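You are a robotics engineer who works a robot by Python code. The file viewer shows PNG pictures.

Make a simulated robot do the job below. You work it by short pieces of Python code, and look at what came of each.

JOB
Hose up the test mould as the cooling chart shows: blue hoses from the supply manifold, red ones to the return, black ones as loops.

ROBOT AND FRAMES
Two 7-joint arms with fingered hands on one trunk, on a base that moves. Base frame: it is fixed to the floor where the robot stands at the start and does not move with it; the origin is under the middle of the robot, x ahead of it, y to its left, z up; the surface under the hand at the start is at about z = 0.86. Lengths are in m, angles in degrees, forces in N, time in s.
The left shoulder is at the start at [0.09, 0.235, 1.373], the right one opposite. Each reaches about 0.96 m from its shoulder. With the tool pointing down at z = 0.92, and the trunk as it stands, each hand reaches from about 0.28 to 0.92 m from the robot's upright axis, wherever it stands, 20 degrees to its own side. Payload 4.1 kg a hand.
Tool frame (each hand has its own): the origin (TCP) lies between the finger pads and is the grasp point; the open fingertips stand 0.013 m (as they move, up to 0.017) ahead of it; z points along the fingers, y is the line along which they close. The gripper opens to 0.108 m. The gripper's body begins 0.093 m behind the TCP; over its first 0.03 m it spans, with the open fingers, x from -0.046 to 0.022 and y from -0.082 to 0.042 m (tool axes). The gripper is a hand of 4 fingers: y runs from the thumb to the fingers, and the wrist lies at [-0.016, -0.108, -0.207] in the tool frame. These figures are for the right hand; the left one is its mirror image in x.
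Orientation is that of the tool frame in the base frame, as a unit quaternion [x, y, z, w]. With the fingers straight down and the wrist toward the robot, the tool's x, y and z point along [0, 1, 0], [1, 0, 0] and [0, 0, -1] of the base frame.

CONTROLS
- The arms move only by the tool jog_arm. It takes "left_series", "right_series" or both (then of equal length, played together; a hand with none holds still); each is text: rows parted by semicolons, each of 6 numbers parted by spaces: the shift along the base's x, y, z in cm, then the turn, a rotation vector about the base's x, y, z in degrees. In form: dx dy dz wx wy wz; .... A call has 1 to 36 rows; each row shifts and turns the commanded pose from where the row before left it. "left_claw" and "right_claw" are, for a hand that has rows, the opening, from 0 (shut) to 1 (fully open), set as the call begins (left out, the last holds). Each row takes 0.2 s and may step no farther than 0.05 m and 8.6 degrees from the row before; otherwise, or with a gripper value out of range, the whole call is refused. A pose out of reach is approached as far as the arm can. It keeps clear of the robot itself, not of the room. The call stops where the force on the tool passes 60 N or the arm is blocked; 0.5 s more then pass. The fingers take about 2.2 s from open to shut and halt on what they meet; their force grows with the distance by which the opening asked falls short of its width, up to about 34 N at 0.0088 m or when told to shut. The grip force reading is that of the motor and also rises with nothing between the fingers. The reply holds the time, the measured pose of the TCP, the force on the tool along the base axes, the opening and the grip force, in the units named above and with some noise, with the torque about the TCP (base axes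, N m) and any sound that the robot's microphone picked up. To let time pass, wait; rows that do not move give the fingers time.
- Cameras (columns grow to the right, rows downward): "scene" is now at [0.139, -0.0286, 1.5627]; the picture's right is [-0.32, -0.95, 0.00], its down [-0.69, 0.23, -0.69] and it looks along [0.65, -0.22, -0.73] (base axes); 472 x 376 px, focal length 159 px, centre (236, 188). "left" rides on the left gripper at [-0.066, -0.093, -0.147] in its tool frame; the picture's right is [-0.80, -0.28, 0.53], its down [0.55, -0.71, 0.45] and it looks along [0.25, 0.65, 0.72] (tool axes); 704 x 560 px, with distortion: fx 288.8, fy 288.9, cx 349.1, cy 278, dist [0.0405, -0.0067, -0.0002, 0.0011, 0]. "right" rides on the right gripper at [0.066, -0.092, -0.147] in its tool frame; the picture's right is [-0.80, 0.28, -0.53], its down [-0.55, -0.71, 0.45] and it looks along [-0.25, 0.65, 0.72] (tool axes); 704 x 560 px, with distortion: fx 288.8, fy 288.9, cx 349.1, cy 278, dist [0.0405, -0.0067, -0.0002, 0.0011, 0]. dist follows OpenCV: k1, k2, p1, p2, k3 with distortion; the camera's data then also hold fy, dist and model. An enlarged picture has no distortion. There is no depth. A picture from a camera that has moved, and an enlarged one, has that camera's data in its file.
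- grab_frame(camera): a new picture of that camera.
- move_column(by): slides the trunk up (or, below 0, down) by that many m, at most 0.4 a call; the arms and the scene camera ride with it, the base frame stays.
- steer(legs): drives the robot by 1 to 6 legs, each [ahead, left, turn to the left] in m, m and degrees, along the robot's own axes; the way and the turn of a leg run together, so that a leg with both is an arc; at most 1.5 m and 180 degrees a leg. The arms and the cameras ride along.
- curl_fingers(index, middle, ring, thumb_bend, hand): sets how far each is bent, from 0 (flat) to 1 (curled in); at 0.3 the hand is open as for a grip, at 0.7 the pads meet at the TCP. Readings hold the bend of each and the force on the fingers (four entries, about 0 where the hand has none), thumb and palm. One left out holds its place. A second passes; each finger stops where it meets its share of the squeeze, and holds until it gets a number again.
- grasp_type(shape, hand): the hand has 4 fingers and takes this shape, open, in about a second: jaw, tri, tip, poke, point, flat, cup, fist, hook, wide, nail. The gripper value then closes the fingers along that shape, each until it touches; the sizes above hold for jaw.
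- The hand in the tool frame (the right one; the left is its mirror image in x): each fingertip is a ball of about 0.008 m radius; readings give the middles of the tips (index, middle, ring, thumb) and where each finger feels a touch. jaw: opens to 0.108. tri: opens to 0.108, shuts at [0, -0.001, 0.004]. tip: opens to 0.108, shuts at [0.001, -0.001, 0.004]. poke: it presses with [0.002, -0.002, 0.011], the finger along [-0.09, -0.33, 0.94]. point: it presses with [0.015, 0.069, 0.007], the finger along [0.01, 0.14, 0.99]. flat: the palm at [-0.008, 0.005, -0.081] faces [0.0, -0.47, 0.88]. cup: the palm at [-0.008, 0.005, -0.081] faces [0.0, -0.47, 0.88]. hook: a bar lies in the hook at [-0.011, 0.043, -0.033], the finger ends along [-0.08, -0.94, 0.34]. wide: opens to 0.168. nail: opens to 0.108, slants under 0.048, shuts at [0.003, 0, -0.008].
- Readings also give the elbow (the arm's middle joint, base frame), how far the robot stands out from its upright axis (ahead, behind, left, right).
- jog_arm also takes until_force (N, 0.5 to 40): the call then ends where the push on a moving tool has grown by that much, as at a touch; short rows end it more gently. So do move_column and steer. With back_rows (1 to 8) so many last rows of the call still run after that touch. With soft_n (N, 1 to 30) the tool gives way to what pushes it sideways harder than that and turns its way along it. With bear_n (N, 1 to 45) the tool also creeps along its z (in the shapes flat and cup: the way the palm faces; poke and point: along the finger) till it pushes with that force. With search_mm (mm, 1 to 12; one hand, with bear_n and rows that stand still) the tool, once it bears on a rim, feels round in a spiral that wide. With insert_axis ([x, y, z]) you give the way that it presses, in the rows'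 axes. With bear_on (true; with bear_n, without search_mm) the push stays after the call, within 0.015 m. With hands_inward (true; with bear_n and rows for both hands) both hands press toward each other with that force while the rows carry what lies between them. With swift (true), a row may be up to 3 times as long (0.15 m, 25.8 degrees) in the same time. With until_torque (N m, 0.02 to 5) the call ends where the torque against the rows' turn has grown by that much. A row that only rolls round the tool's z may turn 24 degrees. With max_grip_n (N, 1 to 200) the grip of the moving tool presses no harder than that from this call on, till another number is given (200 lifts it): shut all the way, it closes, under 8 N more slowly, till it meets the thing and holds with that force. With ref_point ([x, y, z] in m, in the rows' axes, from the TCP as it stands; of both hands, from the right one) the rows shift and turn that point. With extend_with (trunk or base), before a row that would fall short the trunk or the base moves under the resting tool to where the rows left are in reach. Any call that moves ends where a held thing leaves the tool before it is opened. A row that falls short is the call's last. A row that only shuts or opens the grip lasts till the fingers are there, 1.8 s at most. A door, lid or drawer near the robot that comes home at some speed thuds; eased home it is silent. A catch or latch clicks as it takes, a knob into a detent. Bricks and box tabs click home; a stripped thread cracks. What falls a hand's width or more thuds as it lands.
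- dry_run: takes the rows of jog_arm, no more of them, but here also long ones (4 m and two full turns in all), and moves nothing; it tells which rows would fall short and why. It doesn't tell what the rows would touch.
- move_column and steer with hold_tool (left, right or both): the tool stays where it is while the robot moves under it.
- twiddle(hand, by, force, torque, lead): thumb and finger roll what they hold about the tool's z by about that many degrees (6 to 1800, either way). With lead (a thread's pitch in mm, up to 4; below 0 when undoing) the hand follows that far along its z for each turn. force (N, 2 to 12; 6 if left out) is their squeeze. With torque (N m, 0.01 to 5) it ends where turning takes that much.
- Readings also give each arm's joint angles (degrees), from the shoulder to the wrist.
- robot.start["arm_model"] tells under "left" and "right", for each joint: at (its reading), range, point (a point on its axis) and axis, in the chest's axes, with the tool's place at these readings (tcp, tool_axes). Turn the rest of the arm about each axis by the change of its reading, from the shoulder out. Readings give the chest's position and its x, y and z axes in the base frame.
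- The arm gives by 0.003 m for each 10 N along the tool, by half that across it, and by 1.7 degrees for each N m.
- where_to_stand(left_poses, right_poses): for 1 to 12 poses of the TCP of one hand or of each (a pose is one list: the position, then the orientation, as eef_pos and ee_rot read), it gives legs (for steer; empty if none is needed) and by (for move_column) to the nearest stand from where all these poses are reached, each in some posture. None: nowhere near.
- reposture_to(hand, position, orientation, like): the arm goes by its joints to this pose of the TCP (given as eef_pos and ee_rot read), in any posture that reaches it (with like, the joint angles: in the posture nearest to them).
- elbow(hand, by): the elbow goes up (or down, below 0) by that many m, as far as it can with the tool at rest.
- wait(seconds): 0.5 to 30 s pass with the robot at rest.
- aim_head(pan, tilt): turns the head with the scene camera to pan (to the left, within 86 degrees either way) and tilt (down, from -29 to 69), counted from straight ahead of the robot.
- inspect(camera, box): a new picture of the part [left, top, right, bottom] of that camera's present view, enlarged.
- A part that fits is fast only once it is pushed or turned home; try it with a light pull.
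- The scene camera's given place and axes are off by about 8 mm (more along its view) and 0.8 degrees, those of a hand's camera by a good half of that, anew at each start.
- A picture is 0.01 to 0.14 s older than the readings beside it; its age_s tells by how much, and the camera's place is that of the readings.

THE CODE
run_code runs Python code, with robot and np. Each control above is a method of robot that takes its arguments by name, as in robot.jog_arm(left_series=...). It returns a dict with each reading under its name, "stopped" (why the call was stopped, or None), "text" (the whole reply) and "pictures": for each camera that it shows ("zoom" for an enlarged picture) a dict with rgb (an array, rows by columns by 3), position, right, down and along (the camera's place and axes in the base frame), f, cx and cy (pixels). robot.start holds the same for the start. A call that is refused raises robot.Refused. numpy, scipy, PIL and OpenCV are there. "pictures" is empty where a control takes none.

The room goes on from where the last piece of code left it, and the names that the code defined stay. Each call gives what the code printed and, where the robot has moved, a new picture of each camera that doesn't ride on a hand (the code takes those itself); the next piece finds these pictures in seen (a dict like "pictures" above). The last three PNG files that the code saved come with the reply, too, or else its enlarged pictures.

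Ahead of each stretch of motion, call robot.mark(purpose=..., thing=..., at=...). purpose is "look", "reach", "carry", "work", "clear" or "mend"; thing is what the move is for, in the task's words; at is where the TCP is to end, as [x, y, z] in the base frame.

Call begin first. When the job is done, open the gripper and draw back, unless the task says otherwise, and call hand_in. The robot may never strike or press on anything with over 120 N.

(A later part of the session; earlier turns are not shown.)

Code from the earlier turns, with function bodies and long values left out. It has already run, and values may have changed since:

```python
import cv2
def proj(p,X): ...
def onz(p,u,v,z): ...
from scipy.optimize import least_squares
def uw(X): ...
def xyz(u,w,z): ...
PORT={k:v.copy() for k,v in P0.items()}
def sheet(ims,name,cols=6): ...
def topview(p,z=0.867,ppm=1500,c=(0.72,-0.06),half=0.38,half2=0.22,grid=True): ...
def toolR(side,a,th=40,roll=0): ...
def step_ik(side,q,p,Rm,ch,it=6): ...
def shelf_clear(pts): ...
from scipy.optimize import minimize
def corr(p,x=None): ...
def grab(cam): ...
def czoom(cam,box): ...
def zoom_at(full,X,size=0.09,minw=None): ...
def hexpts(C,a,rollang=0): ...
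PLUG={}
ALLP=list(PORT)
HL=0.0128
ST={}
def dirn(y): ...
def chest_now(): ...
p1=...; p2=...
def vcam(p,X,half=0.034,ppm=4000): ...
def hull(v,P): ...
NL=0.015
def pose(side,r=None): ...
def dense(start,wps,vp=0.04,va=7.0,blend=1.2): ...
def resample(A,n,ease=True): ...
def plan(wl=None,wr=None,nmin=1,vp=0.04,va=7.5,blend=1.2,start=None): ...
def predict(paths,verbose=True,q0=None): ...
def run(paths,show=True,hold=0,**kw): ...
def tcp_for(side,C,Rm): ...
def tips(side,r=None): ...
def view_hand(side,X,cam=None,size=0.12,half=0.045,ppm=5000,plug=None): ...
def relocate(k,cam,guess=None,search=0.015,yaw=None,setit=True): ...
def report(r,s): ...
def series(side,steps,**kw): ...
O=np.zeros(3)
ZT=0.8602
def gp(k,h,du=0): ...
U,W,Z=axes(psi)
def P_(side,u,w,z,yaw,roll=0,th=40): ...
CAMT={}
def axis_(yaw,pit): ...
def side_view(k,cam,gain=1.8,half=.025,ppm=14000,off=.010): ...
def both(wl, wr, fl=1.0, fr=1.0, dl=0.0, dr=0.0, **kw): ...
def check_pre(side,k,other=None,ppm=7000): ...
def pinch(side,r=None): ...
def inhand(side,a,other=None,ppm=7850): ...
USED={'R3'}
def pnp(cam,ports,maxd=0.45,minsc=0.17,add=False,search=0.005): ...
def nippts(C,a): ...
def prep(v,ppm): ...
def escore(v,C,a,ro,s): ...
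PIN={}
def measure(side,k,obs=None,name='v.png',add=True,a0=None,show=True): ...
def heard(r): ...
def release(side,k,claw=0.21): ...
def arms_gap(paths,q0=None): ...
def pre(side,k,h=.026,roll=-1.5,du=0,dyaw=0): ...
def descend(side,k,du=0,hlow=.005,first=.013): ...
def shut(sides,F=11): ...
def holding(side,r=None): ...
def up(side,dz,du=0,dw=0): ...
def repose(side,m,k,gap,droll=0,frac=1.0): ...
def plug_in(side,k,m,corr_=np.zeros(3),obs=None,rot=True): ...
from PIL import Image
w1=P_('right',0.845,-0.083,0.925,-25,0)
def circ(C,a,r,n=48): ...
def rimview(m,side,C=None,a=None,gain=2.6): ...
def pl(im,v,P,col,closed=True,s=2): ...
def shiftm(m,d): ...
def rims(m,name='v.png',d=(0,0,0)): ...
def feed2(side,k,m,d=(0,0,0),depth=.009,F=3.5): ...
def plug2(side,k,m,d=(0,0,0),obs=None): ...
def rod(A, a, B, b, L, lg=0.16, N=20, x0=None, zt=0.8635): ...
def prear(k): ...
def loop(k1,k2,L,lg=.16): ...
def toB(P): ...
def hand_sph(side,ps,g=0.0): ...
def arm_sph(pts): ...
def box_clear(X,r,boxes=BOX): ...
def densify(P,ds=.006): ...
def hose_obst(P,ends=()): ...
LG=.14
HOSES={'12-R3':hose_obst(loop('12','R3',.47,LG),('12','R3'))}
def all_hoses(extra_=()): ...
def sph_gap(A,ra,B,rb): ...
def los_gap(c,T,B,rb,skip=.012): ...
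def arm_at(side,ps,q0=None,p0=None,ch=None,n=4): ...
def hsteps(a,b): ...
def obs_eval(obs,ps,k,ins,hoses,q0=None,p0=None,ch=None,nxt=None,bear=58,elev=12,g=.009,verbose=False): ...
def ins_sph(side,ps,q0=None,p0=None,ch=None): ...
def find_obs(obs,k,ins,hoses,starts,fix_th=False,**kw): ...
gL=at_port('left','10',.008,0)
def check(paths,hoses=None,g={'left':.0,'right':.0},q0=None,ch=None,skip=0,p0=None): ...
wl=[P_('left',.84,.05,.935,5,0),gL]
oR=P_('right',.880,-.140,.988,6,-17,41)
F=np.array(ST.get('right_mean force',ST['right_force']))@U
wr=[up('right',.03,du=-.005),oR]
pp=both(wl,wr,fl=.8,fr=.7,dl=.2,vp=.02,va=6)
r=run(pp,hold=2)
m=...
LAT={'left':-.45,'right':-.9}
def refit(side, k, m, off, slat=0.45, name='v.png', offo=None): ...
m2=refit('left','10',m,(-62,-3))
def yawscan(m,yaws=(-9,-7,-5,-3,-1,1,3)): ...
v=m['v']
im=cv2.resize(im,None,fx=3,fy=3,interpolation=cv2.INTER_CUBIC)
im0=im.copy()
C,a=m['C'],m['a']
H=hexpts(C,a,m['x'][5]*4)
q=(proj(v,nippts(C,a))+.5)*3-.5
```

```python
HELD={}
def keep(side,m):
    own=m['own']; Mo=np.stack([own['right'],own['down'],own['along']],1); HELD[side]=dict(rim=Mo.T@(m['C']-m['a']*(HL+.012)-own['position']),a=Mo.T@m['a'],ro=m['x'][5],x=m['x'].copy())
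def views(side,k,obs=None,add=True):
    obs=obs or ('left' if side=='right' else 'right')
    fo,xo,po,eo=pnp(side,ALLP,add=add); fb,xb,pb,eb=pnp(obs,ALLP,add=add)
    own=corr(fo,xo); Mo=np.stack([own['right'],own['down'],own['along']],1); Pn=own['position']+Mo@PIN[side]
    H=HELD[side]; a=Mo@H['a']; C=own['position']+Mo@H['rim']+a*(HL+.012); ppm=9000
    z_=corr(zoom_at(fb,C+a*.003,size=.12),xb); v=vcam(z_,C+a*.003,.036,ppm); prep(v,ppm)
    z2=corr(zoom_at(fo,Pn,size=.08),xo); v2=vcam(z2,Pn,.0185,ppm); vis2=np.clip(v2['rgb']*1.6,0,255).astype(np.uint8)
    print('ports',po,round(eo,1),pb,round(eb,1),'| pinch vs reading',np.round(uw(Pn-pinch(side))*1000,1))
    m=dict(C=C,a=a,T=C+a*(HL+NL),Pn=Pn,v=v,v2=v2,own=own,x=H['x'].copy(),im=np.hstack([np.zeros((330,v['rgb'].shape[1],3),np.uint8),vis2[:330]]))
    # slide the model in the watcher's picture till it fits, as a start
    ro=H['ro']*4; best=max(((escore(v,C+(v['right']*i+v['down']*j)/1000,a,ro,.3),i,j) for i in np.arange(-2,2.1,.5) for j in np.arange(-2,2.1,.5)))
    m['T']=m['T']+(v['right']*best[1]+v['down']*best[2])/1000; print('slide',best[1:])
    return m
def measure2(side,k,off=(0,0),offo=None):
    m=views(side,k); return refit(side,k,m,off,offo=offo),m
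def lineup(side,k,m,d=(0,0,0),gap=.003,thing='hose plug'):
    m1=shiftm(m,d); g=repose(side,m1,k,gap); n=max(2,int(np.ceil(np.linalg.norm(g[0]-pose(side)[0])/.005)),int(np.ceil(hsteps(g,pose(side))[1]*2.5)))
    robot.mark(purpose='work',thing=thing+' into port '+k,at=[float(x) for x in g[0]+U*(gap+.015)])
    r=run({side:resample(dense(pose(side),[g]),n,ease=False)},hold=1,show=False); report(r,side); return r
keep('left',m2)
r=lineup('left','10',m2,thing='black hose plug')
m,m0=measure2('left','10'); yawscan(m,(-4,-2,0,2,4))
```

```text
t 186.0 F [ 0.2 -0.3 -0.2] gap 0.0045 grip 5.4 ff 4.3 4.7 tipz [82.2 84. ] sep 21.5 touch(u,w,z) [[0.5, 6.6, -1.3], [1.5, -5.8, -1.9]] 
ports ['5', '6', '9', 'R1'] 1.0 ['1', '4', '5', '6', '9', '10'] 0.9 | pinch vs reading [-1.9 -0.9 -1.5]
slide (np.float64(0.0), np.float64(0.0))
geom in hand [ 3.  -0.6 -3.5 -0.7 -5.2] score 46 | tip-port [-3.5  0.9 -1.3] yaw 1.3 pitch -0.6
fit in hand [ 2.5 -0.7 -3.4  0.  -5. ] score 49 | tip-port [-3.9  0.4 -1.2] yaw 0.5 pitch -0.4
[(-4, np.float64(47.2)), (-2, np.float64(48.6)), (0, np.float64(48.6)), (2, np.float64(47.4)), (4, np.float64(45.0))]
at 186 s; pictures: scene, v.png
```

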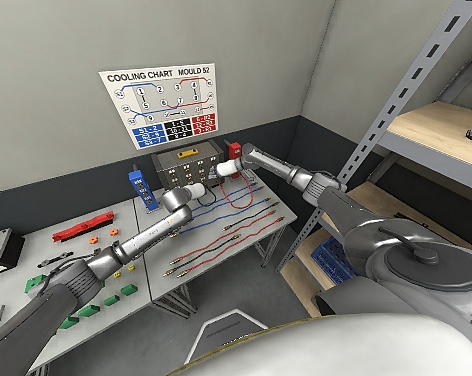

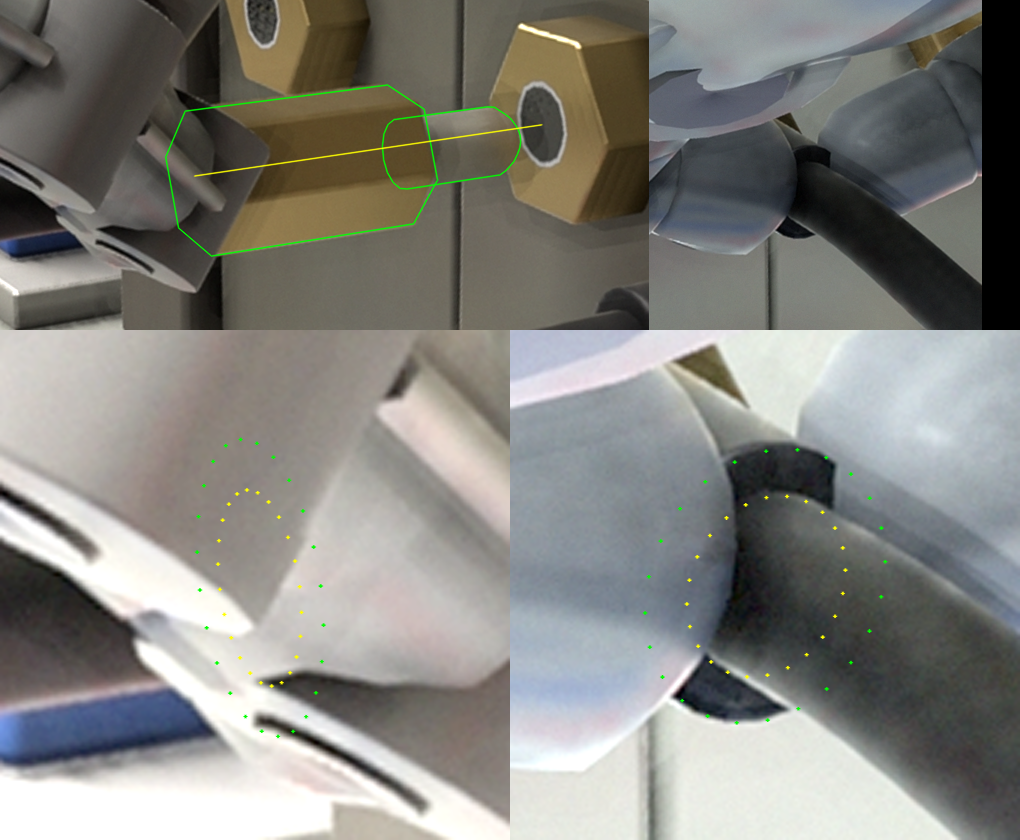

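```python
ok=plug2('left','10',m,(-.3,-.5,.1)); print(ok)
```

```text
t 188.3 F [0.2 0.8 0.2] gap 0.0044 grip 8.5 ff 6.2 7.6 tipz [81.9 83.8] sep 21.0 touch(u,w,z) [[-1.3, 5.3, -1.9], [4.5, -6.6, -3.1]] stopped in row 8 (left hand): the force on the tool changed by as much as was asked; the commanded pose now lies on the row's line, as far along as the tool got
depth mm 5.1 []
t 191.2 F [-18.4   3.4   2.5] gap 0.0044 grip 24.4 ff 22.4 34.7 tipz [85.5 86.3] sep 19.8 touch(u,w,z) [[5.1, 3.4, -6.2], [6.8, -5.2, -4.6]] 
['heard: snap'] pinch-port [-32.2  -1.4   6.3]
t 192.9 F [3.1 1.5 2.6] gap 0.0001 grip 25.2 ff 19.8 23.1 tipz [83.8 85.1] sep 18.5 touch(u,w,z) [[4.1, 3.8, -5.0], [6.1, -4.0, -5.7]] 
[] moved back 1.4 pinch-port [-33.6  -0.1   6.4]
True
at 193 s; pictures: scene, v.png
```

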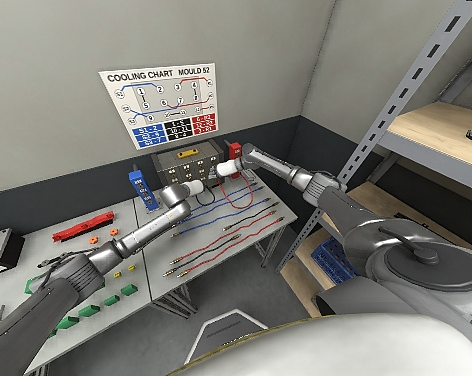

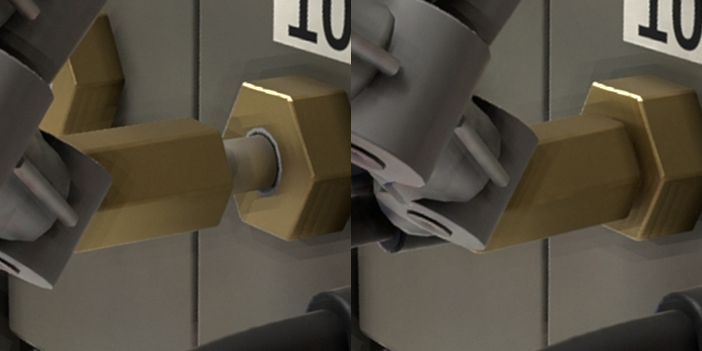

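```python
HOSES['10-11']=hose_obst(loop('10','11',.26,LG),('10','11'))
LO={n:loop(*n.split('-'),L,LG) for n,L in (('S3-7',.47),('S2-9',.47),('S1-2',.47),('6-R2',.47),('3-R1',.47),('1-5',.26),('8-4',.26),('12-R3',.47),('10-11',.26))}
for n,P in LO.items(): print(n,np.round(P[::2],3).tolist())
for k,(X,y) in PLUG.items(): print(k,np.round(uw(X)[:2],4),round(y,1),end='; ')
fs=czoom('scene',[120,150,300,293]); tv=topview(fs,ppm=1400,c=(.72,-.02),half=.45,half2=.24)
def tp(P,ppm=1400,c=(.72,-.02),half=.45,half2=.24): return np.stack([int(half*ppm)-(P[:,1]-c[1])*ppm,int(half2*ppm)-(P[:,0]-c[0])*ppm],1)
for (n,P),col in zip(LO.items(),[(0,255,255),(0,160,255),(160,160,255),(255,128,0),(255,0,255),(255,255,255),(255,255,255),(255,255,0),(255,255,0)]): cv2.polylines(tv,[tp(P).astype(np.int32)],False,col,1,cv2.LINE_AA)
for k,(X,y) in PLUG.items():
    if k[:2] not in('H1','H5'): cv2.circle(tv,tuple(tp(uw(gp(k,0))[None])[0].astype(int)),4,(0,255,0),1)
Image.fromarray(tv).save('v.png')
```

```text
S3-7 [[0.875, 0.199, 0.94], [0.829, 0.191, 0.934], [0.789, 0.17, 0.922], [0.759, 0.136, 0.911], [0.74, 0.094, 0.907], [0.733, 0.048, 0.911], [0.741, 0.003, 0.925], [0.76, -0.034, 0.945], [0.79, -0.062, 0.967], [0.829, -0.079, 0.986], [0.875, -0.085, 0.995]]
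S2-9 [[0.875, 0.199, 0.995], [0.829, 0.203, 0.987], [0.786, 0.207, 0.969], [0.747, 0.204, 0.943], [0.716, 0.184, 0.914], [0.703, 0.147, 0.891], [0.714, 0.103, 0.883], [0.746, 0.07, 0.893], [0.786, 0.055, 0.913], [0.829, 0.053, 0.931], [0.875, 0.054, 0.94]]
S1-2 [[0.875, 0.199, 1.05], [0.829, 0.198, 1.041], [0.787, 0.19, 1.023], [0.75, 0.171, 1.001], [0.724, 0.137, 0.983], [0.714, 0.092, 0.976], [0.723, 0.047, 0.983], [0.75, 0.013, 1.001], [0.787, -0.007, 1.023], [0.829, -0.014, 1.042], [0.875, -0.016, 1.05]]
6-R2 [[0.875, -0.016, 0.995], [0.829, -0.022, 0.988], [0.79, -0.041, 0.971], [0.759, -0.072, 0.954], [0.739, -0.112, 0.941], [0.732, -0.158, 0.936], [0.739, -0.204, 0.941], [0.759, -0.244, 0.954], [0.789, -0.275, 0.972], [0.829, -0.294, 0.988], [0.875, -0.3, 0.995]]
3-R1 [[0.875, -0.085, 1.05], [0.829, -0.087, 1.042], [0.786, -0.094, 1.023], [0.75, -0.114, 1.001], [0.723, -0.148, 0.983], [0.713, -0.193, 0.976], [0.723, -0.238, 0.983], [0.75, -0.272, 1.001], [0.786, -0.291, 1.023], [0.829, -0.299, 1.042], [0.875, -0.3, 1.05]]
1-5 [[0.875, 0.054, 1.05], [0.849, 0.054, 1.053], [0.823, 0.054, 1.056], [0.797, 0.054, 1.055], [0.775, 0.054, 1.043], [0.765, 0.054, 1.019], [0.775, 0.054, 0.996], [0.798, 0.054, 0.985], [0.824, 0.054, 0.985], [0.849, 0.054, 0.991], [0.875, 0.054, 0.995]]
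8-4 [[0.875, -0.155, 0.995], [0.849, -0.155, 0.991], [0.824, -0.155, 0.985], [0.798, -0.155, 0.985], [0.775, -0.155, 0.996], [0.765, -0.155, 1.019], [0.775, -0.155, 1.043], [0.797, -0.155, 1.055], [0.823, -0.155, 1.056], [0.849, -0.155, 1.053], [0.875, -0.155, 1.05]]
12-R3 [[0.875, -0.155, 0.94], [0.829, -0.152, 0.932], [0.786, -0.15, 0.914], [0.745, -0.158, 0.892], [0.713, -0.184, 0.872], [0.699, -0.228, 0.863], [0.713, -0.271, 0.872], [0.745, -0.298, 0.892], [0.785, -0.306, 0.915], [0.829, -0.303, 0.933], [0.875, -0.3, 0.94]]
10-11 [[0.875, -0.016, 0.94], [0.849, -0.013, 0.939], [0.823, -0.01, 0.937], [0.798, -0.013, 0.934], [0.776, -0.027, 0.932], [0.767, -0.051, 0.931], [0.776, -0.074, 0.932], [0.798, -0.088, 0.934], [0.823, -0.091, 0.937], [0.849, -0.088, 0.939], [0.875, -0.085, 0.94]]
H1L [ 0.8668 -0.0093] 22.4; H1R [ 0.8549 -0.2845] -87.0; H2L [0.8303 0.1457] 89.5; H2R [ 0.8268 -0.3602] -90.3; H3L [0.7783 0.1186] 90.2; H3R [ 0.7785 -0.3872] -89.3; H4L [0.7263 0.1402] 85.6; H4R [ 0.6875 -0.364 ] -94.4; H5L [0.6857 0.2302] 92.2; H5R [ 0.866  -0.0979] -46.0; H6L [ 0.6397 -0.0837] 90.3; H6R [ 0.6395 -0.3887] -90.3; H7L [0.6095 0.1708] 89.3; H7R [ 0.6031 -0.334 ] -90.8; H8L [0.5791 0.2063] 90.0; H8R [ 0.579  -0.0986] -89.9; H9L [0.5479 0.1601] 90.3; H9R [ 0.5507 -0.3445] -89.5;
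at 193 s; pictures: v.png
```

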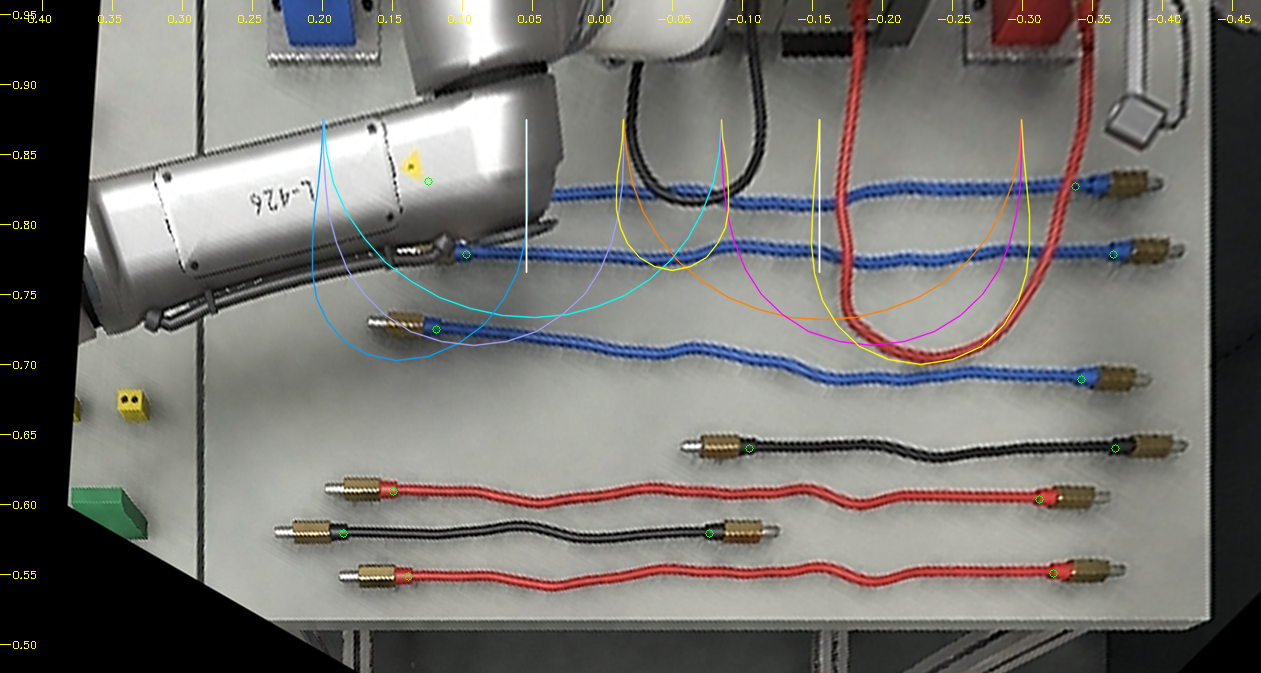

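```python
v1=relocate('H4L','scene',search=.008,setit=False); v2_=relocate('H3L','left',search=.008,setit=False); v3=relocate('H2L','left',search=.012,setit=False)
sheet([x for x in (v1,v2_,v3) if x is not None],'v.png',3)
c4=uw(PLUG['H4L'][0]); 
A1=P_('left',c4[0]+.001,c4[1]-.006,ZT+.04,86,-1.5); A2=P_('left',c4[0]+.001,c4[1]-.006,ZT+.0118,86,-1.5); A3=P_('left',.645,c4[1]-.010,ZT+.0118,94,-1.5); A4=P_('left',.648,c4[1]-.012,ZT+.04,93,-1.5)
gH3=pre('left','H3L',h=.026)
w1=[up('left',.035,du=-.006),P_('left',.79,.085,.965,45,0),A1,A2]
p1=plan(wl=w1,vp=.035,va=7.5); Q=check(p1,g={'left':.009,'right':.009},skip=2)
p2=plan(wl=[A3],vp=.02,start={'left':A2}); Q=check(p2,g={'left':.009,'right':.009},q0=Q)
p3=plan(wl=[A4,P_('left',.76,.10,ZT+.045,90,-1.5),gH3],vp=.035,start={'left':A3}); Q=check(p3,g={'left':.009,'right':.009},q0=Q)
# the tail pick and the later pick inside the loop
gt=P_('right',.778,.03,ZT+.009,-90,-1.5); gl=P_('left',.775,.42,1.11,90,0,th=40)
p4=plan(wl=[P_('left',.778,.11,.90,90,0),gl],wr=[P_('right',.82,-.08,1.02,-30,0),gt],start={'left':gH3}); Q=check(p4,q0=Q)
ha=hose_obst(LO['S3-7'],('S3','7'))
for dy in (0,-6,-12,-18):
    for th in (40,34):
        X,r_=hand_sph('left',tcp_for('left',gp('H2L',.009),toolR('left',dirn(90+dy),th,-1.5)),.009); H=all_hoses([ha]); d=(np.linalg.norm(X[:,None]-H[0][None],axis=2)-r_[:,None]-H[1]).min(1); print(dy,th,np.round(np.sort(d)[:3],3),np.argsort(d)[:3])
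```

```text
H4L scene [0.727  0.1403 0.8674] 86.0682207808083 0.991
Traceback (most recent call last):
  File "code113", line 2, in <module>
    v1=relocate('H4L','scene',search=.008,setit=False); v2_=relocate('H3L','left',search=.008,setit=False); v3=relocate('H2L','left',search=.012,setit=False)
                                                            ~~~~~~~~^^^^^^^^^^^^^^^^^^^^^^^^^^^^^^^^^^^^^^
  File "code33", line 5, in relocate
    z_=zoom_at(grab(cam),X0); C,y,sc,vis=find_plug(z_,X0,PLUG[k][1] if yaw is None else yaw,search)
                                         ~~~~~~~~~^^^^^^^^^^^^^^^^^^^^^^^^^^^^^^^^^^^^^^^^^^^^^^^^^
  File "code22", line 19, in find_plug
    v=vcam(p,X,0.034,ppm); im=v['rgb']; N=im.shape[0]//2
  File "code22", line 3, in vcam
    d=X-p['position']; D=np.linalg.norm(d); d=d/D; e1=np.cross(d,Z); e1/=np.linalg.norm(e1); e2=np.cross(d,e1)
        ~^^^^^^^^^^^^
TypeError: 'NoneType' object is not subscriptable
at 193 s; pictures: 1033_zoom.png
```

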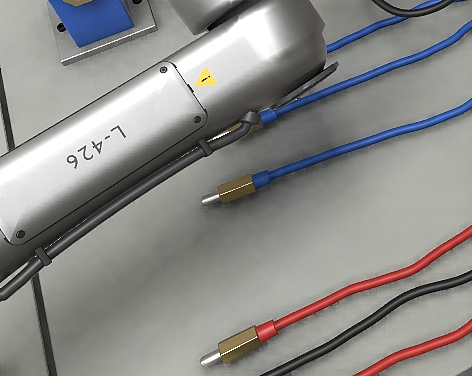

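```python
c4=uw(PLUG['H4L'][0]); 
A1=P_('left',c4[0]+.001,c4[1]-.006,ZT+.04,86,-1.5); A2=P_('left',c4[0]+.001,c4[1]-.006,ZT+.0118,86,-1.5); A3=P_('left',.645,c4[1]-.010,ZT+.0118,94,-1.5); A4=P_('left',.648,c4[1]-.012,ZT+.04,93,-1.5)
gH3=pre('left','H3L',h=.026)
w1=[up('left',.035,du=-.006),P_('left',.79,.085,.965,45,0),A1,A2]
p1=plan(wl=w1,vp=.035,va=7.5); Q=check(p1,g={'left':.009,'right':.009},skip=2)
p2=plan(wl=[A3],vp=.02,start={'left':A2}); Q=check(p2,g={'left':.009,'right':.009},q0=Q)
p3=plan(wl=[A4,P_('left',.76,.10,ZT+.045,90,-1.5),gH3],vp=.035,start={'left':A3}); Q=check(p3,g={'left':.009,'right':.009},q0=Q)
gt=P_('right',.778,.03,ZT+.009,-90,-1.5); gl=P_('left',.775,.42,1.11,90,0,th=40)
p4=plan(wl=[P_('left',.778,.11,.90,90,0),gl],wr=[P_('right',.82,-.08,1.02,-30,0),gt],start={'left':gH3}); Q=check(p4,q0=Q)
ha=hose_obst(LO['S3-7'],('S3','7'))
for dy in (0,-6,-12,-18):
    for th in (40,34):
        X,r_=hand_sph('left',tcp_for('left',gp('H2L',.009),toolR('left',dirn(90+dy),th,-1.5)),.009); H=all_hoses([ha]); d=(np.linalg.norm(X[:,None]-H[0][None],axis=2)-r_[:,None]-H[1]).min(1); print(dy,th,np.round(np.sort(d)[:3],3),np.argsort(d)[:3])
Image.fromarray(tv[::4,::4]).save('v.png')
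```

```text
16 rows {'l box': (0.024, 0), 'l tab': (0.013, 16), 'l -err': (-0.0, 16), 'l marg': (14.742, 14), 'arms': (0.023, 2), 'l hose': (0.022, 2)}
{'left': [22, 1, -50, 78, -36, -99, 44]}
7 rows {'l box': (0.05, 0), 'l tab': (0.013, 7), 'l -err': (-0.0, 7), 'l marg': (6.118, 7), 'l hose': (0.081, 0), 'arms': (0.185, 0)}
{'left': [15, -2, -53, 83, -42, -109, 48]}
7 rows {'l box': (0.065, 3), 'l tab': (0.013, 0), 'l -err': (-0.0, 7), 'l marg': (5.185, 1), 'l hose': (0.029, 7), 'arms': (0.12, 7)}
{'left': [32, -5, -46, 63, -33, -97, 47]}
16 rows {'l box': (0.042, 6), 'l tab': (0.027, 0), 'l -err': (-0.0, 16), 'l marg': (0.754, 16), 'l hose': (0.029, 0), 'r box': (0.021, 0), 'r tab': (0.009, 16), 'r -err': (-0.0, 16), 'r marg': (17.983, 16), 'r hose': (-0.009, 11), 'shelf': (-0.03, 3), 'arms': (0.075, 11)}
{'left': [22, 27, -19, 120, -18, -114, 9], 'right': [33, -5, -56, 61, -29, -84, 42]}
0 40 [-0.01   0.024  0.026] [17 12 13]
0 34 [-0.003  0.022  0.025] [17 12 13]
-6 40 [0.    0.021 0.021] [17 12 13]
-6 34 [0.007 0.019 0.02 ] [17 12 13]
-12 40 [0.01  0.017 0.018] [17 13 12]
-12 34 [0.016 0.016 0.017] [13 12 17]
-18 40 [0.013 0.015 0.02 ] [13 12 17]
-18 34 [0.012 0.014 0.026] [13 12 17]
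at 193 s; pictures: v.png
```

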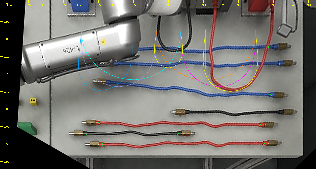

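```python
A1=P_('left',c4[0]+.001,c4[1]-.006,ZT+.04,81,-1.5); A2=P_('left',c4[0]+.001,c4[1]-.006,ZT+.012,81,-1.5); A3=P_('left',.644,c4[1]-.008,ZT+.012,81,-1.5); A4=P_('left',.648,c4[1]-.010,ZT+.04,81,-1.5)
robot.mark(purpose='clear',thing='black hose plug in port 10',at=[float(x) for x in up('left',.035)[0]])
F=np.array(ST.get('left_mean force',ST['left_force']))@U
r=series('left',[U*max(F,0)*.0004,O,O],left_claw=.23); report(r,'left'); USED.add('10')
w1=[up('left',.035,du=-.010,dw=.004),P_('left',.79,.09,.965,42,0),A1,P_('left',c4[0]+.001,c4[1]-.006,ZT+.028,81,-1.5)]
p1=plan(wl=w1,vp=.035,va=7.5); Q=check(p1,g={'left':.009,'right':.009},skip=2)
robot.mark(purpose='reach',thing='front blue hose, to move its plug out from under the coming loops',at=[float(x) for x in A2[0]])
r=run(p1); report(r,'left')
ims=check_pre('left','H4L'); ims.append(side_view('10','right',half=.04,ppm=7000,off=.02,gain=1.3)['vis']); sheet(ims,'v.png',2)
```

```text
t 194.0 F [0.4 0.3 0.8] gap 0.0267 grip 0.1 ff 0.0 0.0 tipz [84.4 84.9] sep 40.9 touch(u,w,z) [None, None] 
15 rows {'l box': (0.026, 0), 'l tab': (0.029, 15), 'l -err': (-0.0, 15), 'l marg': (17.228, 15), 'arms': (0.029, 0), 'l hose': (0.021, 2)}
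{'left': [21, 3, -51, 84, -35, -98, 39]}
t 197.5 stopped None ["left joints allow a turn about the tool's z of: [180.0, -40.0]"]
  left uwz [0.7305 0.1392 0.8818] F [-0.2 -0.  -0.3] gap 0.026 grip 0.1 q [ 21   3 -50  84 -36 -98  39] elb [0.421 0.321 1.01 ]
t 197.5 F [-0.2 -0.  -0.3] gap 0.026 grip 0.1 ff 0.0 0.1 tipz [28.  27.7] sep 40.9 touch(u,w,z) [None, None] 
H4L left [0.7266 0.1383 0.8674] 78.90060872967615 0.829
[ 4.8496 14.8651 27.631 ]
at 197 s; pictures: scene, v.png
```

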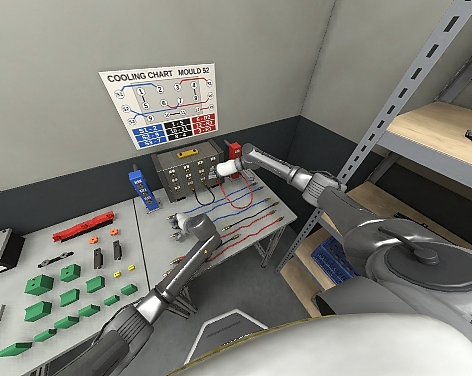

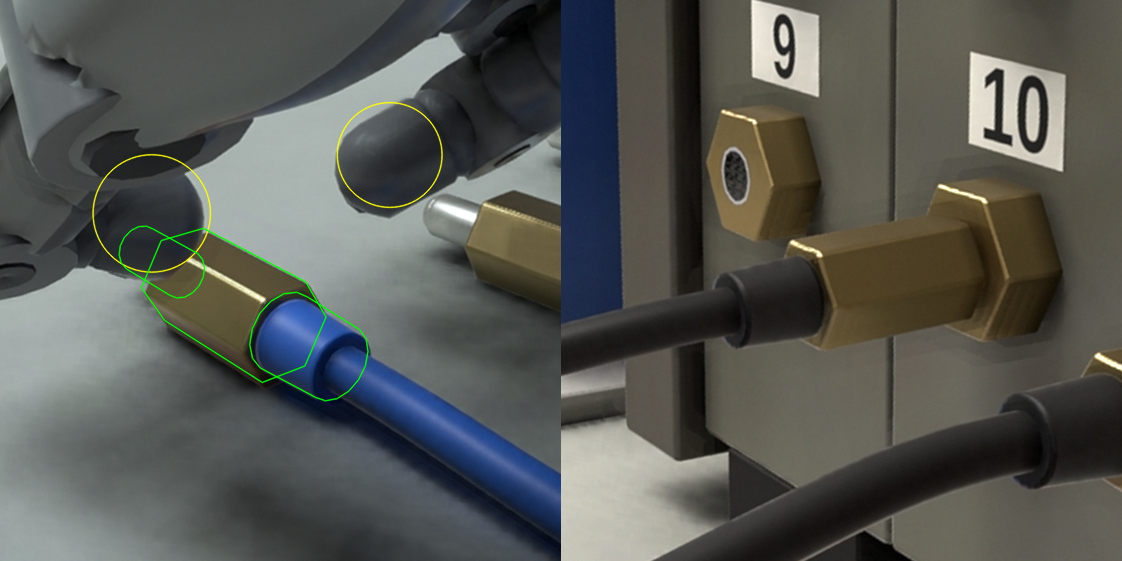

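```python
A2=P_('left',.7240,c4[1]-.006,ZT+.012,81,-1.5)
pa=plan(wl=[A2],vp=.012); pb=plan(wl=[A3],vp=.02,start={'left':A2})
robot.mark(purpose='work',thing='front blue hose plug, pushed clear of the coming loops',at=[float(x) for x in A3[0]])
r=run({'left':pa['left']+pb['left'][1:]}); report(r,'left')
p3=plan(wl=[A4,P_('left',.755,.10,ZT+.045,88,-1.5),gH3],vp=.035); check(p3,g={'left':.009,'right':.009})
robot.mark(purpose='reach',thing='blue hose, left plug',at=[float(x) for x in pre('left','H3L',h=.009)[0]])
r=run(p3,left_claw=.21,max_grip_n=11); report(r,'left')
ims=check_pre('left','H3L',other='right'); sheet(ims,'v.png',2)
v1=relocate('H4L','scene',guess=xyz(.65,.135,.8674),search=.025,yaw=100,setit=False)
```

```text
t 199.5 stopped None ["left joints allow a turn about the tool's z of: [270.0, -40.0]"]
  left uwz [0.6437 0.1392 0.8692] F [0.3 0.1 0. ] gap 0.026 grip 0.0 q [  12    4  -57   91  -42 -103   42] elb [0.363 0.337 0.99 ]
t 199.5 F [0.3 0.1 0. ] gap 0.026 grip 0.0 ff 0.1 0.0 tipz [15.6 14.9] sep 40.9 touch(u,w,z) [None, None] 
7 rows {'l box': (0.059, 3), 'l tab': (0.016, 0), 'l -err': (-0.0, 7), 'l marg': (10.805, 2), 'l hose': (0.029, 7), 'arms': (0.12, 7)}
{'left': [32, -5, -46, 63, -33, -97, 47]}
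t 201.4 stopped None ["left joints allow a turn about the tool's z of: [130.0, -30.0]"]
  left uwz [0.7795 0.1013 0.8784] F [-0.4 -0.2  0. ] gap 0.0216 grip 0.2 q [  34   -1  -52   65  -26 -100   50] elb [0.479 0.266 1.051]
t 201.4 F [-0.4 -0.2  0. ] gap 0.0216 grip 0.2 ff 0.1 0.0 tipz [23.9 24. ] sep 37.7 touch(u,w,z) [None, None] 
H3L left None None 0
[ 1.1073 -1.2179 23.7671]
H4L scene None None 0
at 201 s; pictures: scene, v.png
```

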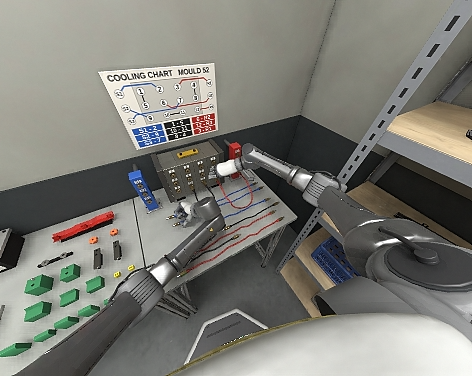

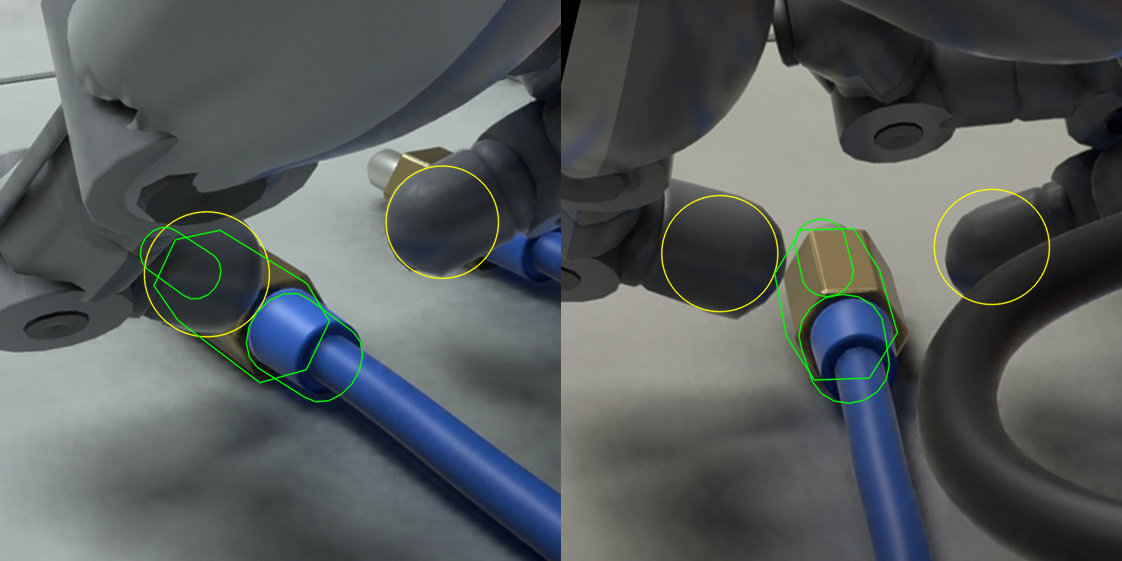

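```python
fr=grab('right'); fl=grab('left'); fs=czoom('scene',[140,185,260,280])
Image.fromarray(np.hstack([fl['rgb'],fr['rgb']])).save('v.png'); Image.fromarray(cv2.resize(fs['rgb'],None,fx=2,fy=2)).save('s.png')
print(ST['chest position'])
```

```text
[0.182, 0.1112, 1.3614]
at 201 s; pictures: v.png, s.png
```

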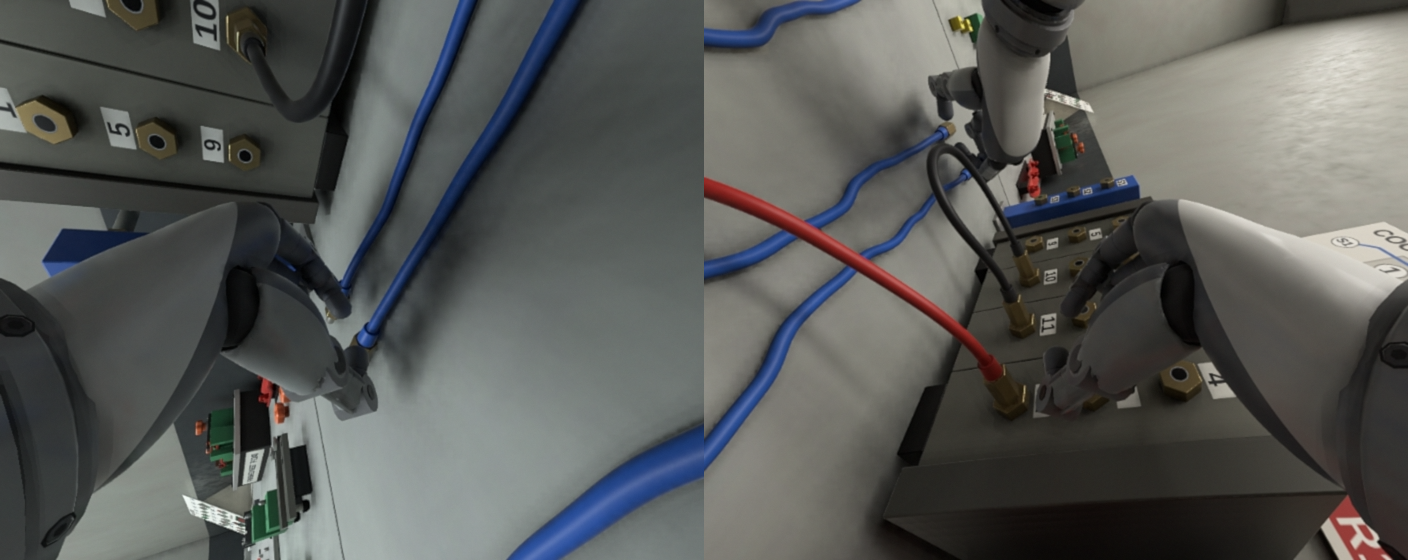

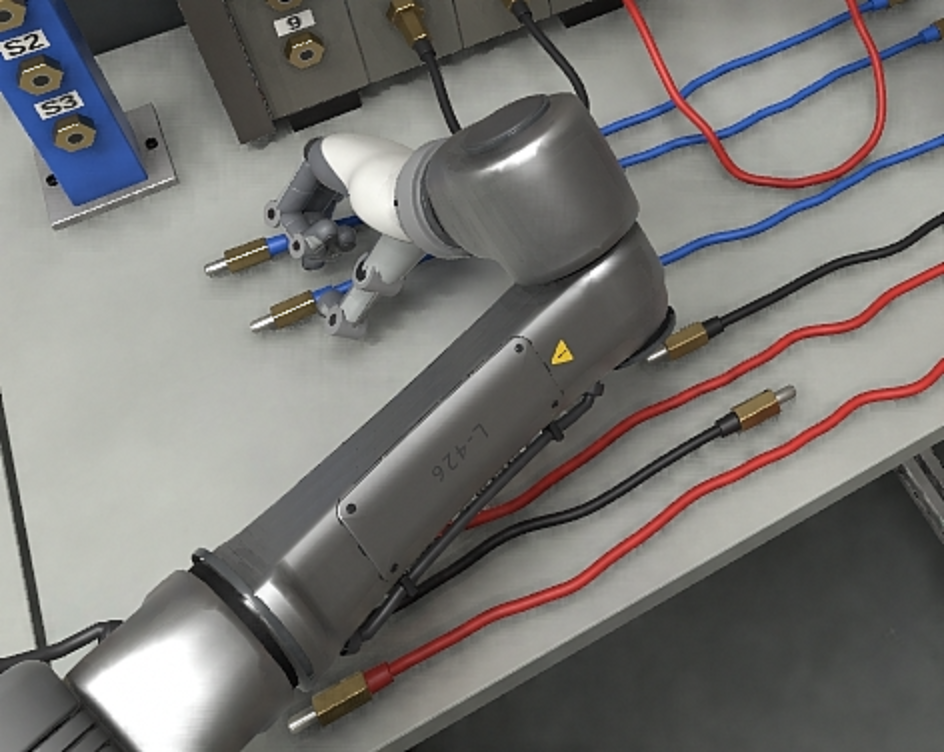

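```python
print([np.round(uw(onz(fl,*p,.8635)),3) for p in ((700,452),(600,510),(545,555))])
r=descend('left','H3L')
print(uw(tips('left')[[0,3]].mean(0)-gp('H3L',0))*1000)
r=shut(['left'],F=11); print(holding('left'))
ims=inhand('left',dirn(90),other='right'); ims.append(view_hand('left',PLUG['H3L'][0],cam='scene',size=.1,half=.04,ppm=6869,plug=(PLUG['H3L'][0],dirn(90)))); sheet([np.clip(i*1.3,0,255).astype(np.uint8) for i in ims],'v.png',3)
```

```text
[array([ 0.682, -0.001,  0.864]), array([0.676, 0.028, 0.864]), array([0.67 , 0.055, 0.864])]
t 203.1 F [-0.1 -0.3  1.4] gap 0.0219 grip 0.0 ff 0.0 0.8 tipz [ 9.8 10.9] sep 39.7 touch(u,w,z) [None, [4.9, 3.2, -11.0]] stopped in row 6 (left hand): the force on the tool changed by as much as was asked; the commanded pose now lies on the row's line, as far along as the tool got
[-0.3444  1.1234 10.1372]
t 204.6 F [-0.1  0.   2.2] gap 0.0079 grip 11.2 ff 10.4 11.9 tipz [8.3 9.9] sep 24.7 touch(u,w,z) [[-4.2, 7.2, -1.7], [5.0, 6.6, -5.0]] 
True
at 205 s; pictures: scene, v.png
```

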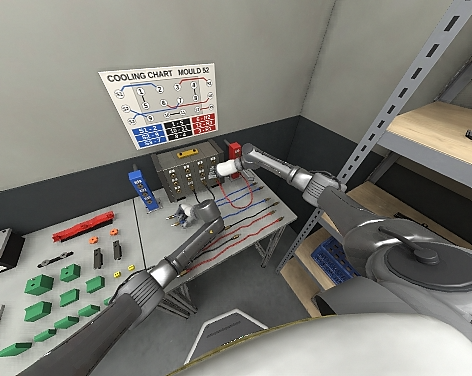

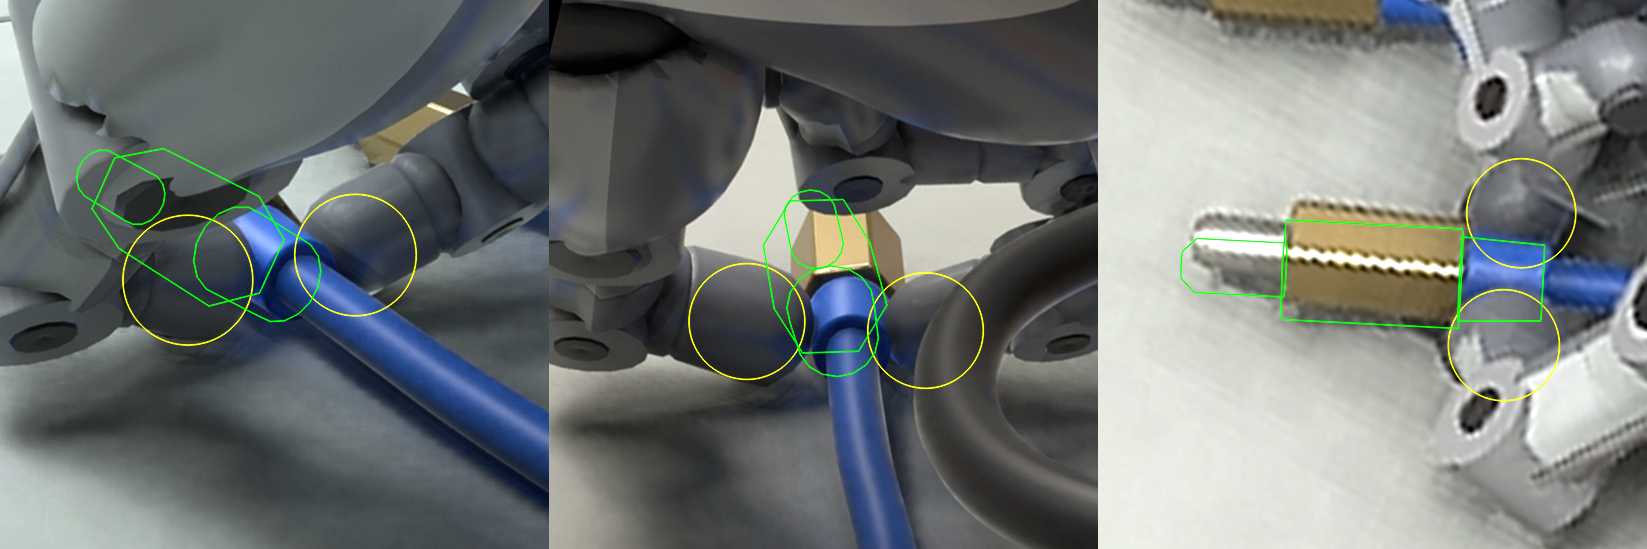

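```python
BACK=.0228
robot.mark(purpose='mend',thing='blue hose, left plug: pinch on the ferrule instead of the hex corners',at=[float(x) for x in pose('left')[0]-W*.0023])
r=series('left',[O,-W*.0012+U*.0005,-W*.0012+U*.0005],left_claw=.135); report(r,'left')
r=shut(['left'],F=11); print(holding('left'))
ims=inhand('left',dirn(90),other='right'); ims.append(view_hand('left',PLUG['H3L'][0],cam='scene',size=.1,half=.04,ppm=6869,plug=(PLUG['H3L'][0],dirn(90)))); sheet([np.clip(i*1.3,0,255).astype(np.uint8) for i in ims],'v.png',3)
```

```text
t 206.3 F [0.6 0.8 0.6] gap 0.0135 grip 0.1 ff 0.3 0.3 tipz [8.3 8.9] sep 24.7 touch(u,w,z) [None, None] 
t 207.5 F [0.6 0.  1.4] gap 0.0065 grip 5.6 ff 6.0 4.7 tipz [ 9.8 11.6] sep 21.9 touch(u,w,z) [[-4.9, -0.1, -2.5], [6.6, 1.9, -1.3]] 
True
at 208 s; pictures: scene, v.png
```

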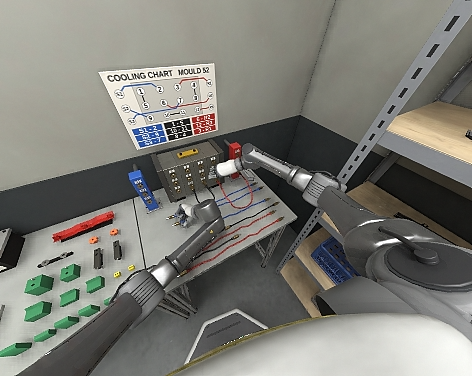

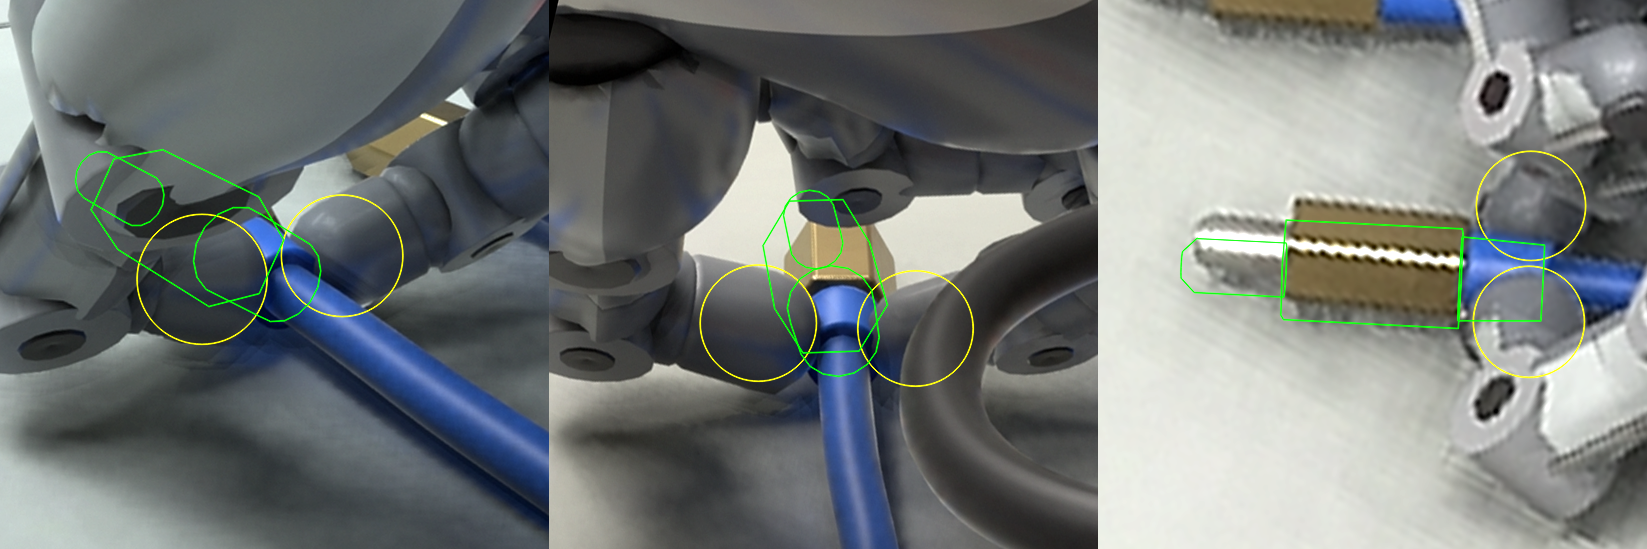

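```python
def tail_for(Pl,al,L=.47,u=.778):
    # the place of the dragged plug at which the hose pulls with about its friction
    out=[]
    for w in (-.02,0,.02,.04,.06):
        P=rod(Pl-al*.003,al,[u,w,.8674],np.array([0,-1.,0]),L,LG); l=np.linalg.norm(np.diff(P,axis=0),axis=1).sum(); out.append((w,round((l-L)*1000,2)))
    return out,P
for (w_,z_) in ((.40,1.10),(.42,1.10),(.40,1.13)):
    al=uw(axis_(70,20)); print(w_,z_,tail_for(np.array([.80,w_,z_]),al)[0])
gl=P_('left',.80,.42,1.10,68,0,th=58)
wl=[up('left',.022),P_('left',.782,.20,.925,86,0,44),P_('left',.79,.32,1.0,78,0,52),gl]
wr=[P_('right',.87,-.075,1.005,-30,-8),P_('right',.80,.02,.985,-72,-3),P_('right',.778,.035,.925,-88,-1.5)]
pp=both(wl,wr,fl=.85,fr=.75,dl=0,dr=.25,vp=.028,nmin=23); check(pp,g={'left':0,'right':.009}); predict(pp)
```

```text
0.4 1.1 [(-0.02, np.float64(9.21)), (0, np.float64(0.77)), (0.02, np.float64(0.0)), (0.04, np.float64(-0.23)), (0.06, np.float64(-0.47))]
0.42 1.1 [(-0.02, np.float64(25.79)), (0, np.float64(9.21)), (0.02, np.float64(0.77)), (0.04, np.float64(0.0)), (0.06, np.float64(-0.23))]
0.4 1.13 [(-0.02, np.float64(23.64)), (0, np.float64(8.19)), (0.02, np.float64(0.83)), (0.04, np.float64(0.04)), (0.06, np.float64(-0.2))]
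23 rows {'l box': (0.048, 6), 'l tab': (0.012, 0), 'l -err': (-0.0, 23), 'l marg': (10.792, 10), 'l hose': (0.023, 0), 'r box': (0.021, 12), 'r tab': (0.065, 23), 'r -err': (-0.0, 23), 'r marg': (19.095, 23), 'r hose': (0.024, 0), 'shelf': (-0.017, 9), 'arms': (0.084, 23)}
{'left': [21, 47, -38, 122, -15, -98, 12], 'right': [34, -4, -55, 71, -28, -90, 35]}
 pred left 23 rows q [ 21  47 -38 122 -15 -98  12] elb [0.47 0.58 1.12] err 0.000 margin 11 shelf 9.000 elbz 1.04
 pred right 23 rows q [ 34  -4 -55  71 -28 -90  35] elb [ 0.41 -0.08  1.05] err 0.000 margin 19 shelf -0.017 elbz 1.05
at 208 s; pictures: none, as the robot has not moved
```

```python
for w0 in ([P_('right',.875,-.06,.995,0,-17),P_('right',.85,0.0,.995,-32,-10)],[P_('right',.88,-.04,.995,3,-12),P_('right',.85,0.02,.995,-35,-6)],[P_('right',.875,-.05,1.0,-5,-5),P_('right',.85,0.02,.995,-40,-3)]):
    wr=w0+[P_('right',.80,.035,.975,-72,-3),P_('right',.778,.035,.925,-88,-1.5)]
    pp=both(wl,wr,fl=.85,fr=.75,dl=0,dr=.25,vp=.028,nmin=23); check(pp,g={'left':0,'right':.009})
    q=np.array(ST['right_joint angles'],float); o=[]
    for ps in pp['right']: q,e,pts=step_ik('right',q,*ps,chest_now()); o.append(round(shelf_clear(pts),3))
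    print(o[5:16])
```

```text
23 rows {'l box': (0.048, 6), 'l tab': (0.012, 0), 'l -err': (-0.0, 23), 'l marg': (10.792, 10), 'l hose': (0.023, 0), 'r box': (0.022, 0), 'r tab': (0.065, 23), 'r -err': (-0.0, 23), 'r marg': (14.018, 23), 'r hose': (0.024, 0), 'shelf': (0.006, 10), 'arms': (0.084, 23)}
{'left': [21, 47, -38, 122, -15, -98, 12], 'right': [30, -9, -46, 69, -37, -85, 29]}
[np.float64(0.017), np.float64(0.017), np.float64(0.016), np.float64(0.015), np.float64(0.014), np.float64(0.006), np.float64(0.012), np.float64(0.042), np.float64(0.076), np.float64(0.11), np.float64(0.141)]
23 rows {'l box': (0.048, 6), 'l tab': (0.012, 0), 'l -err': (-0.0, 23), 'l marg': (10.792, 10), 'l hose': (0.023, 0), 'r box': (0.021, 9), 'r tab': (0.065, 23), 'r -err': (-0.0, 23), 'r marg': (17.504, 23), 'r hose': (0.024, 0), 'shelf': (0.017, 6), 'arms': (0.084, 23)}
{'left': [21, 47, -38, 122, -15, -98, 12], 'right': [33, -5, -52, 70, -31, -89, 33]}
[np.float64(0.017), np.float64(0.017), np.float64(0.018), np.float64(0.022), np.float64(0.023), np.float64(0.02), np.float64(0.026), np.float64(0.049), np.float64(0.077), np.float64(0.106), np.float64(0.133)]
23 rows {'l box': (0.048, 6), 'l tab': (0.012, 0), 'l -err': (-0.0, 23), 'l marg': (10.792, 10), 'l hose': (0.023, 0), 'r box': (0.022, 0), 'r tab': (0.065, 23), 'r -err': (-0.0, 23), 'r marg': (18.981, 23), 'r hose': (0.024, 0), 'shelf': (0.003, 9), 'arms': (0.084, 23)}
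{'left': [21, 47, -38, 122, -15, -98, 12], 'right': [34, -4, -54, 71, -28, -90, 35]}
[np.float64(0.017), np.float64(0.017), np.float64(0.011), np.float64(0.004), np.float64(0.003), np.float64(0.01), np.float64(0.028), np.float64(0.05), np.float64(0.077), np.float64(0.105), np.float64(0.133)]
at 208 s; pictures: none, as the robot has not moved
```

```python
wr=[P_('right',.88,-.04,.995,3,-12),P_('right',.85,0.02,.995,-35,-6),P_('right',.80,.035,.975,-72,-3),P_('right',.778,.035,.925,-88,-1.5)]
pp=both(wl,wr,fl=.9,fr=.75,dl=0,dr=.25,vp=.028,nmin=24)
robot.mark(purpose='carry',thing='blue hose, drawn out from under the loops so that the right hand can take its other plug',at=[float(x) for x in gl[0]])
r=run(pp,hold=1); report(r,'left'); print(holding('left'))
fs=czoom('scene',[100,150,280,293]); fr=grab('right')
Image.fromarray(np.hstack([cv2.resize(fs['rgb'],(703,560)),fr['rgb']])).save('v.png')
```

```text
t 213.6 stopped None ["left joints allow a turn about the tool's z of: [220.0, -130.0]", "right joints allow a turn about the tool's z of: [30.0, -120.0]"]
  left uwz [0.8028 0.427  1.0953] F [-0.2  0.5 -0.4] gap 0.0065 grip 4.8 q [ 21  46 -38 123 -16 -99  11] elb [0.466 0.581 1.113]
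  right uwz [0.7811 0.0283 0.9199] F [0.1 0.6 0.5] gap 0.0234 grip 0.0 q [ 36  -1 -59  73 -23 -93  38] elb [ 0.424 -0.095  1.059]
t 213.6 F [-0.2  0.5 -0.4] gap 0.0065 grip 4.8 ff 4.1 4.1 tipz [236.7 238.8] sep 21.9 touch(u,w,z) [[-4.2, 2.2, -1.0], [6.6, 0.4, -2.0]] 
True
at 214 s; pictures: scene, v.png
```

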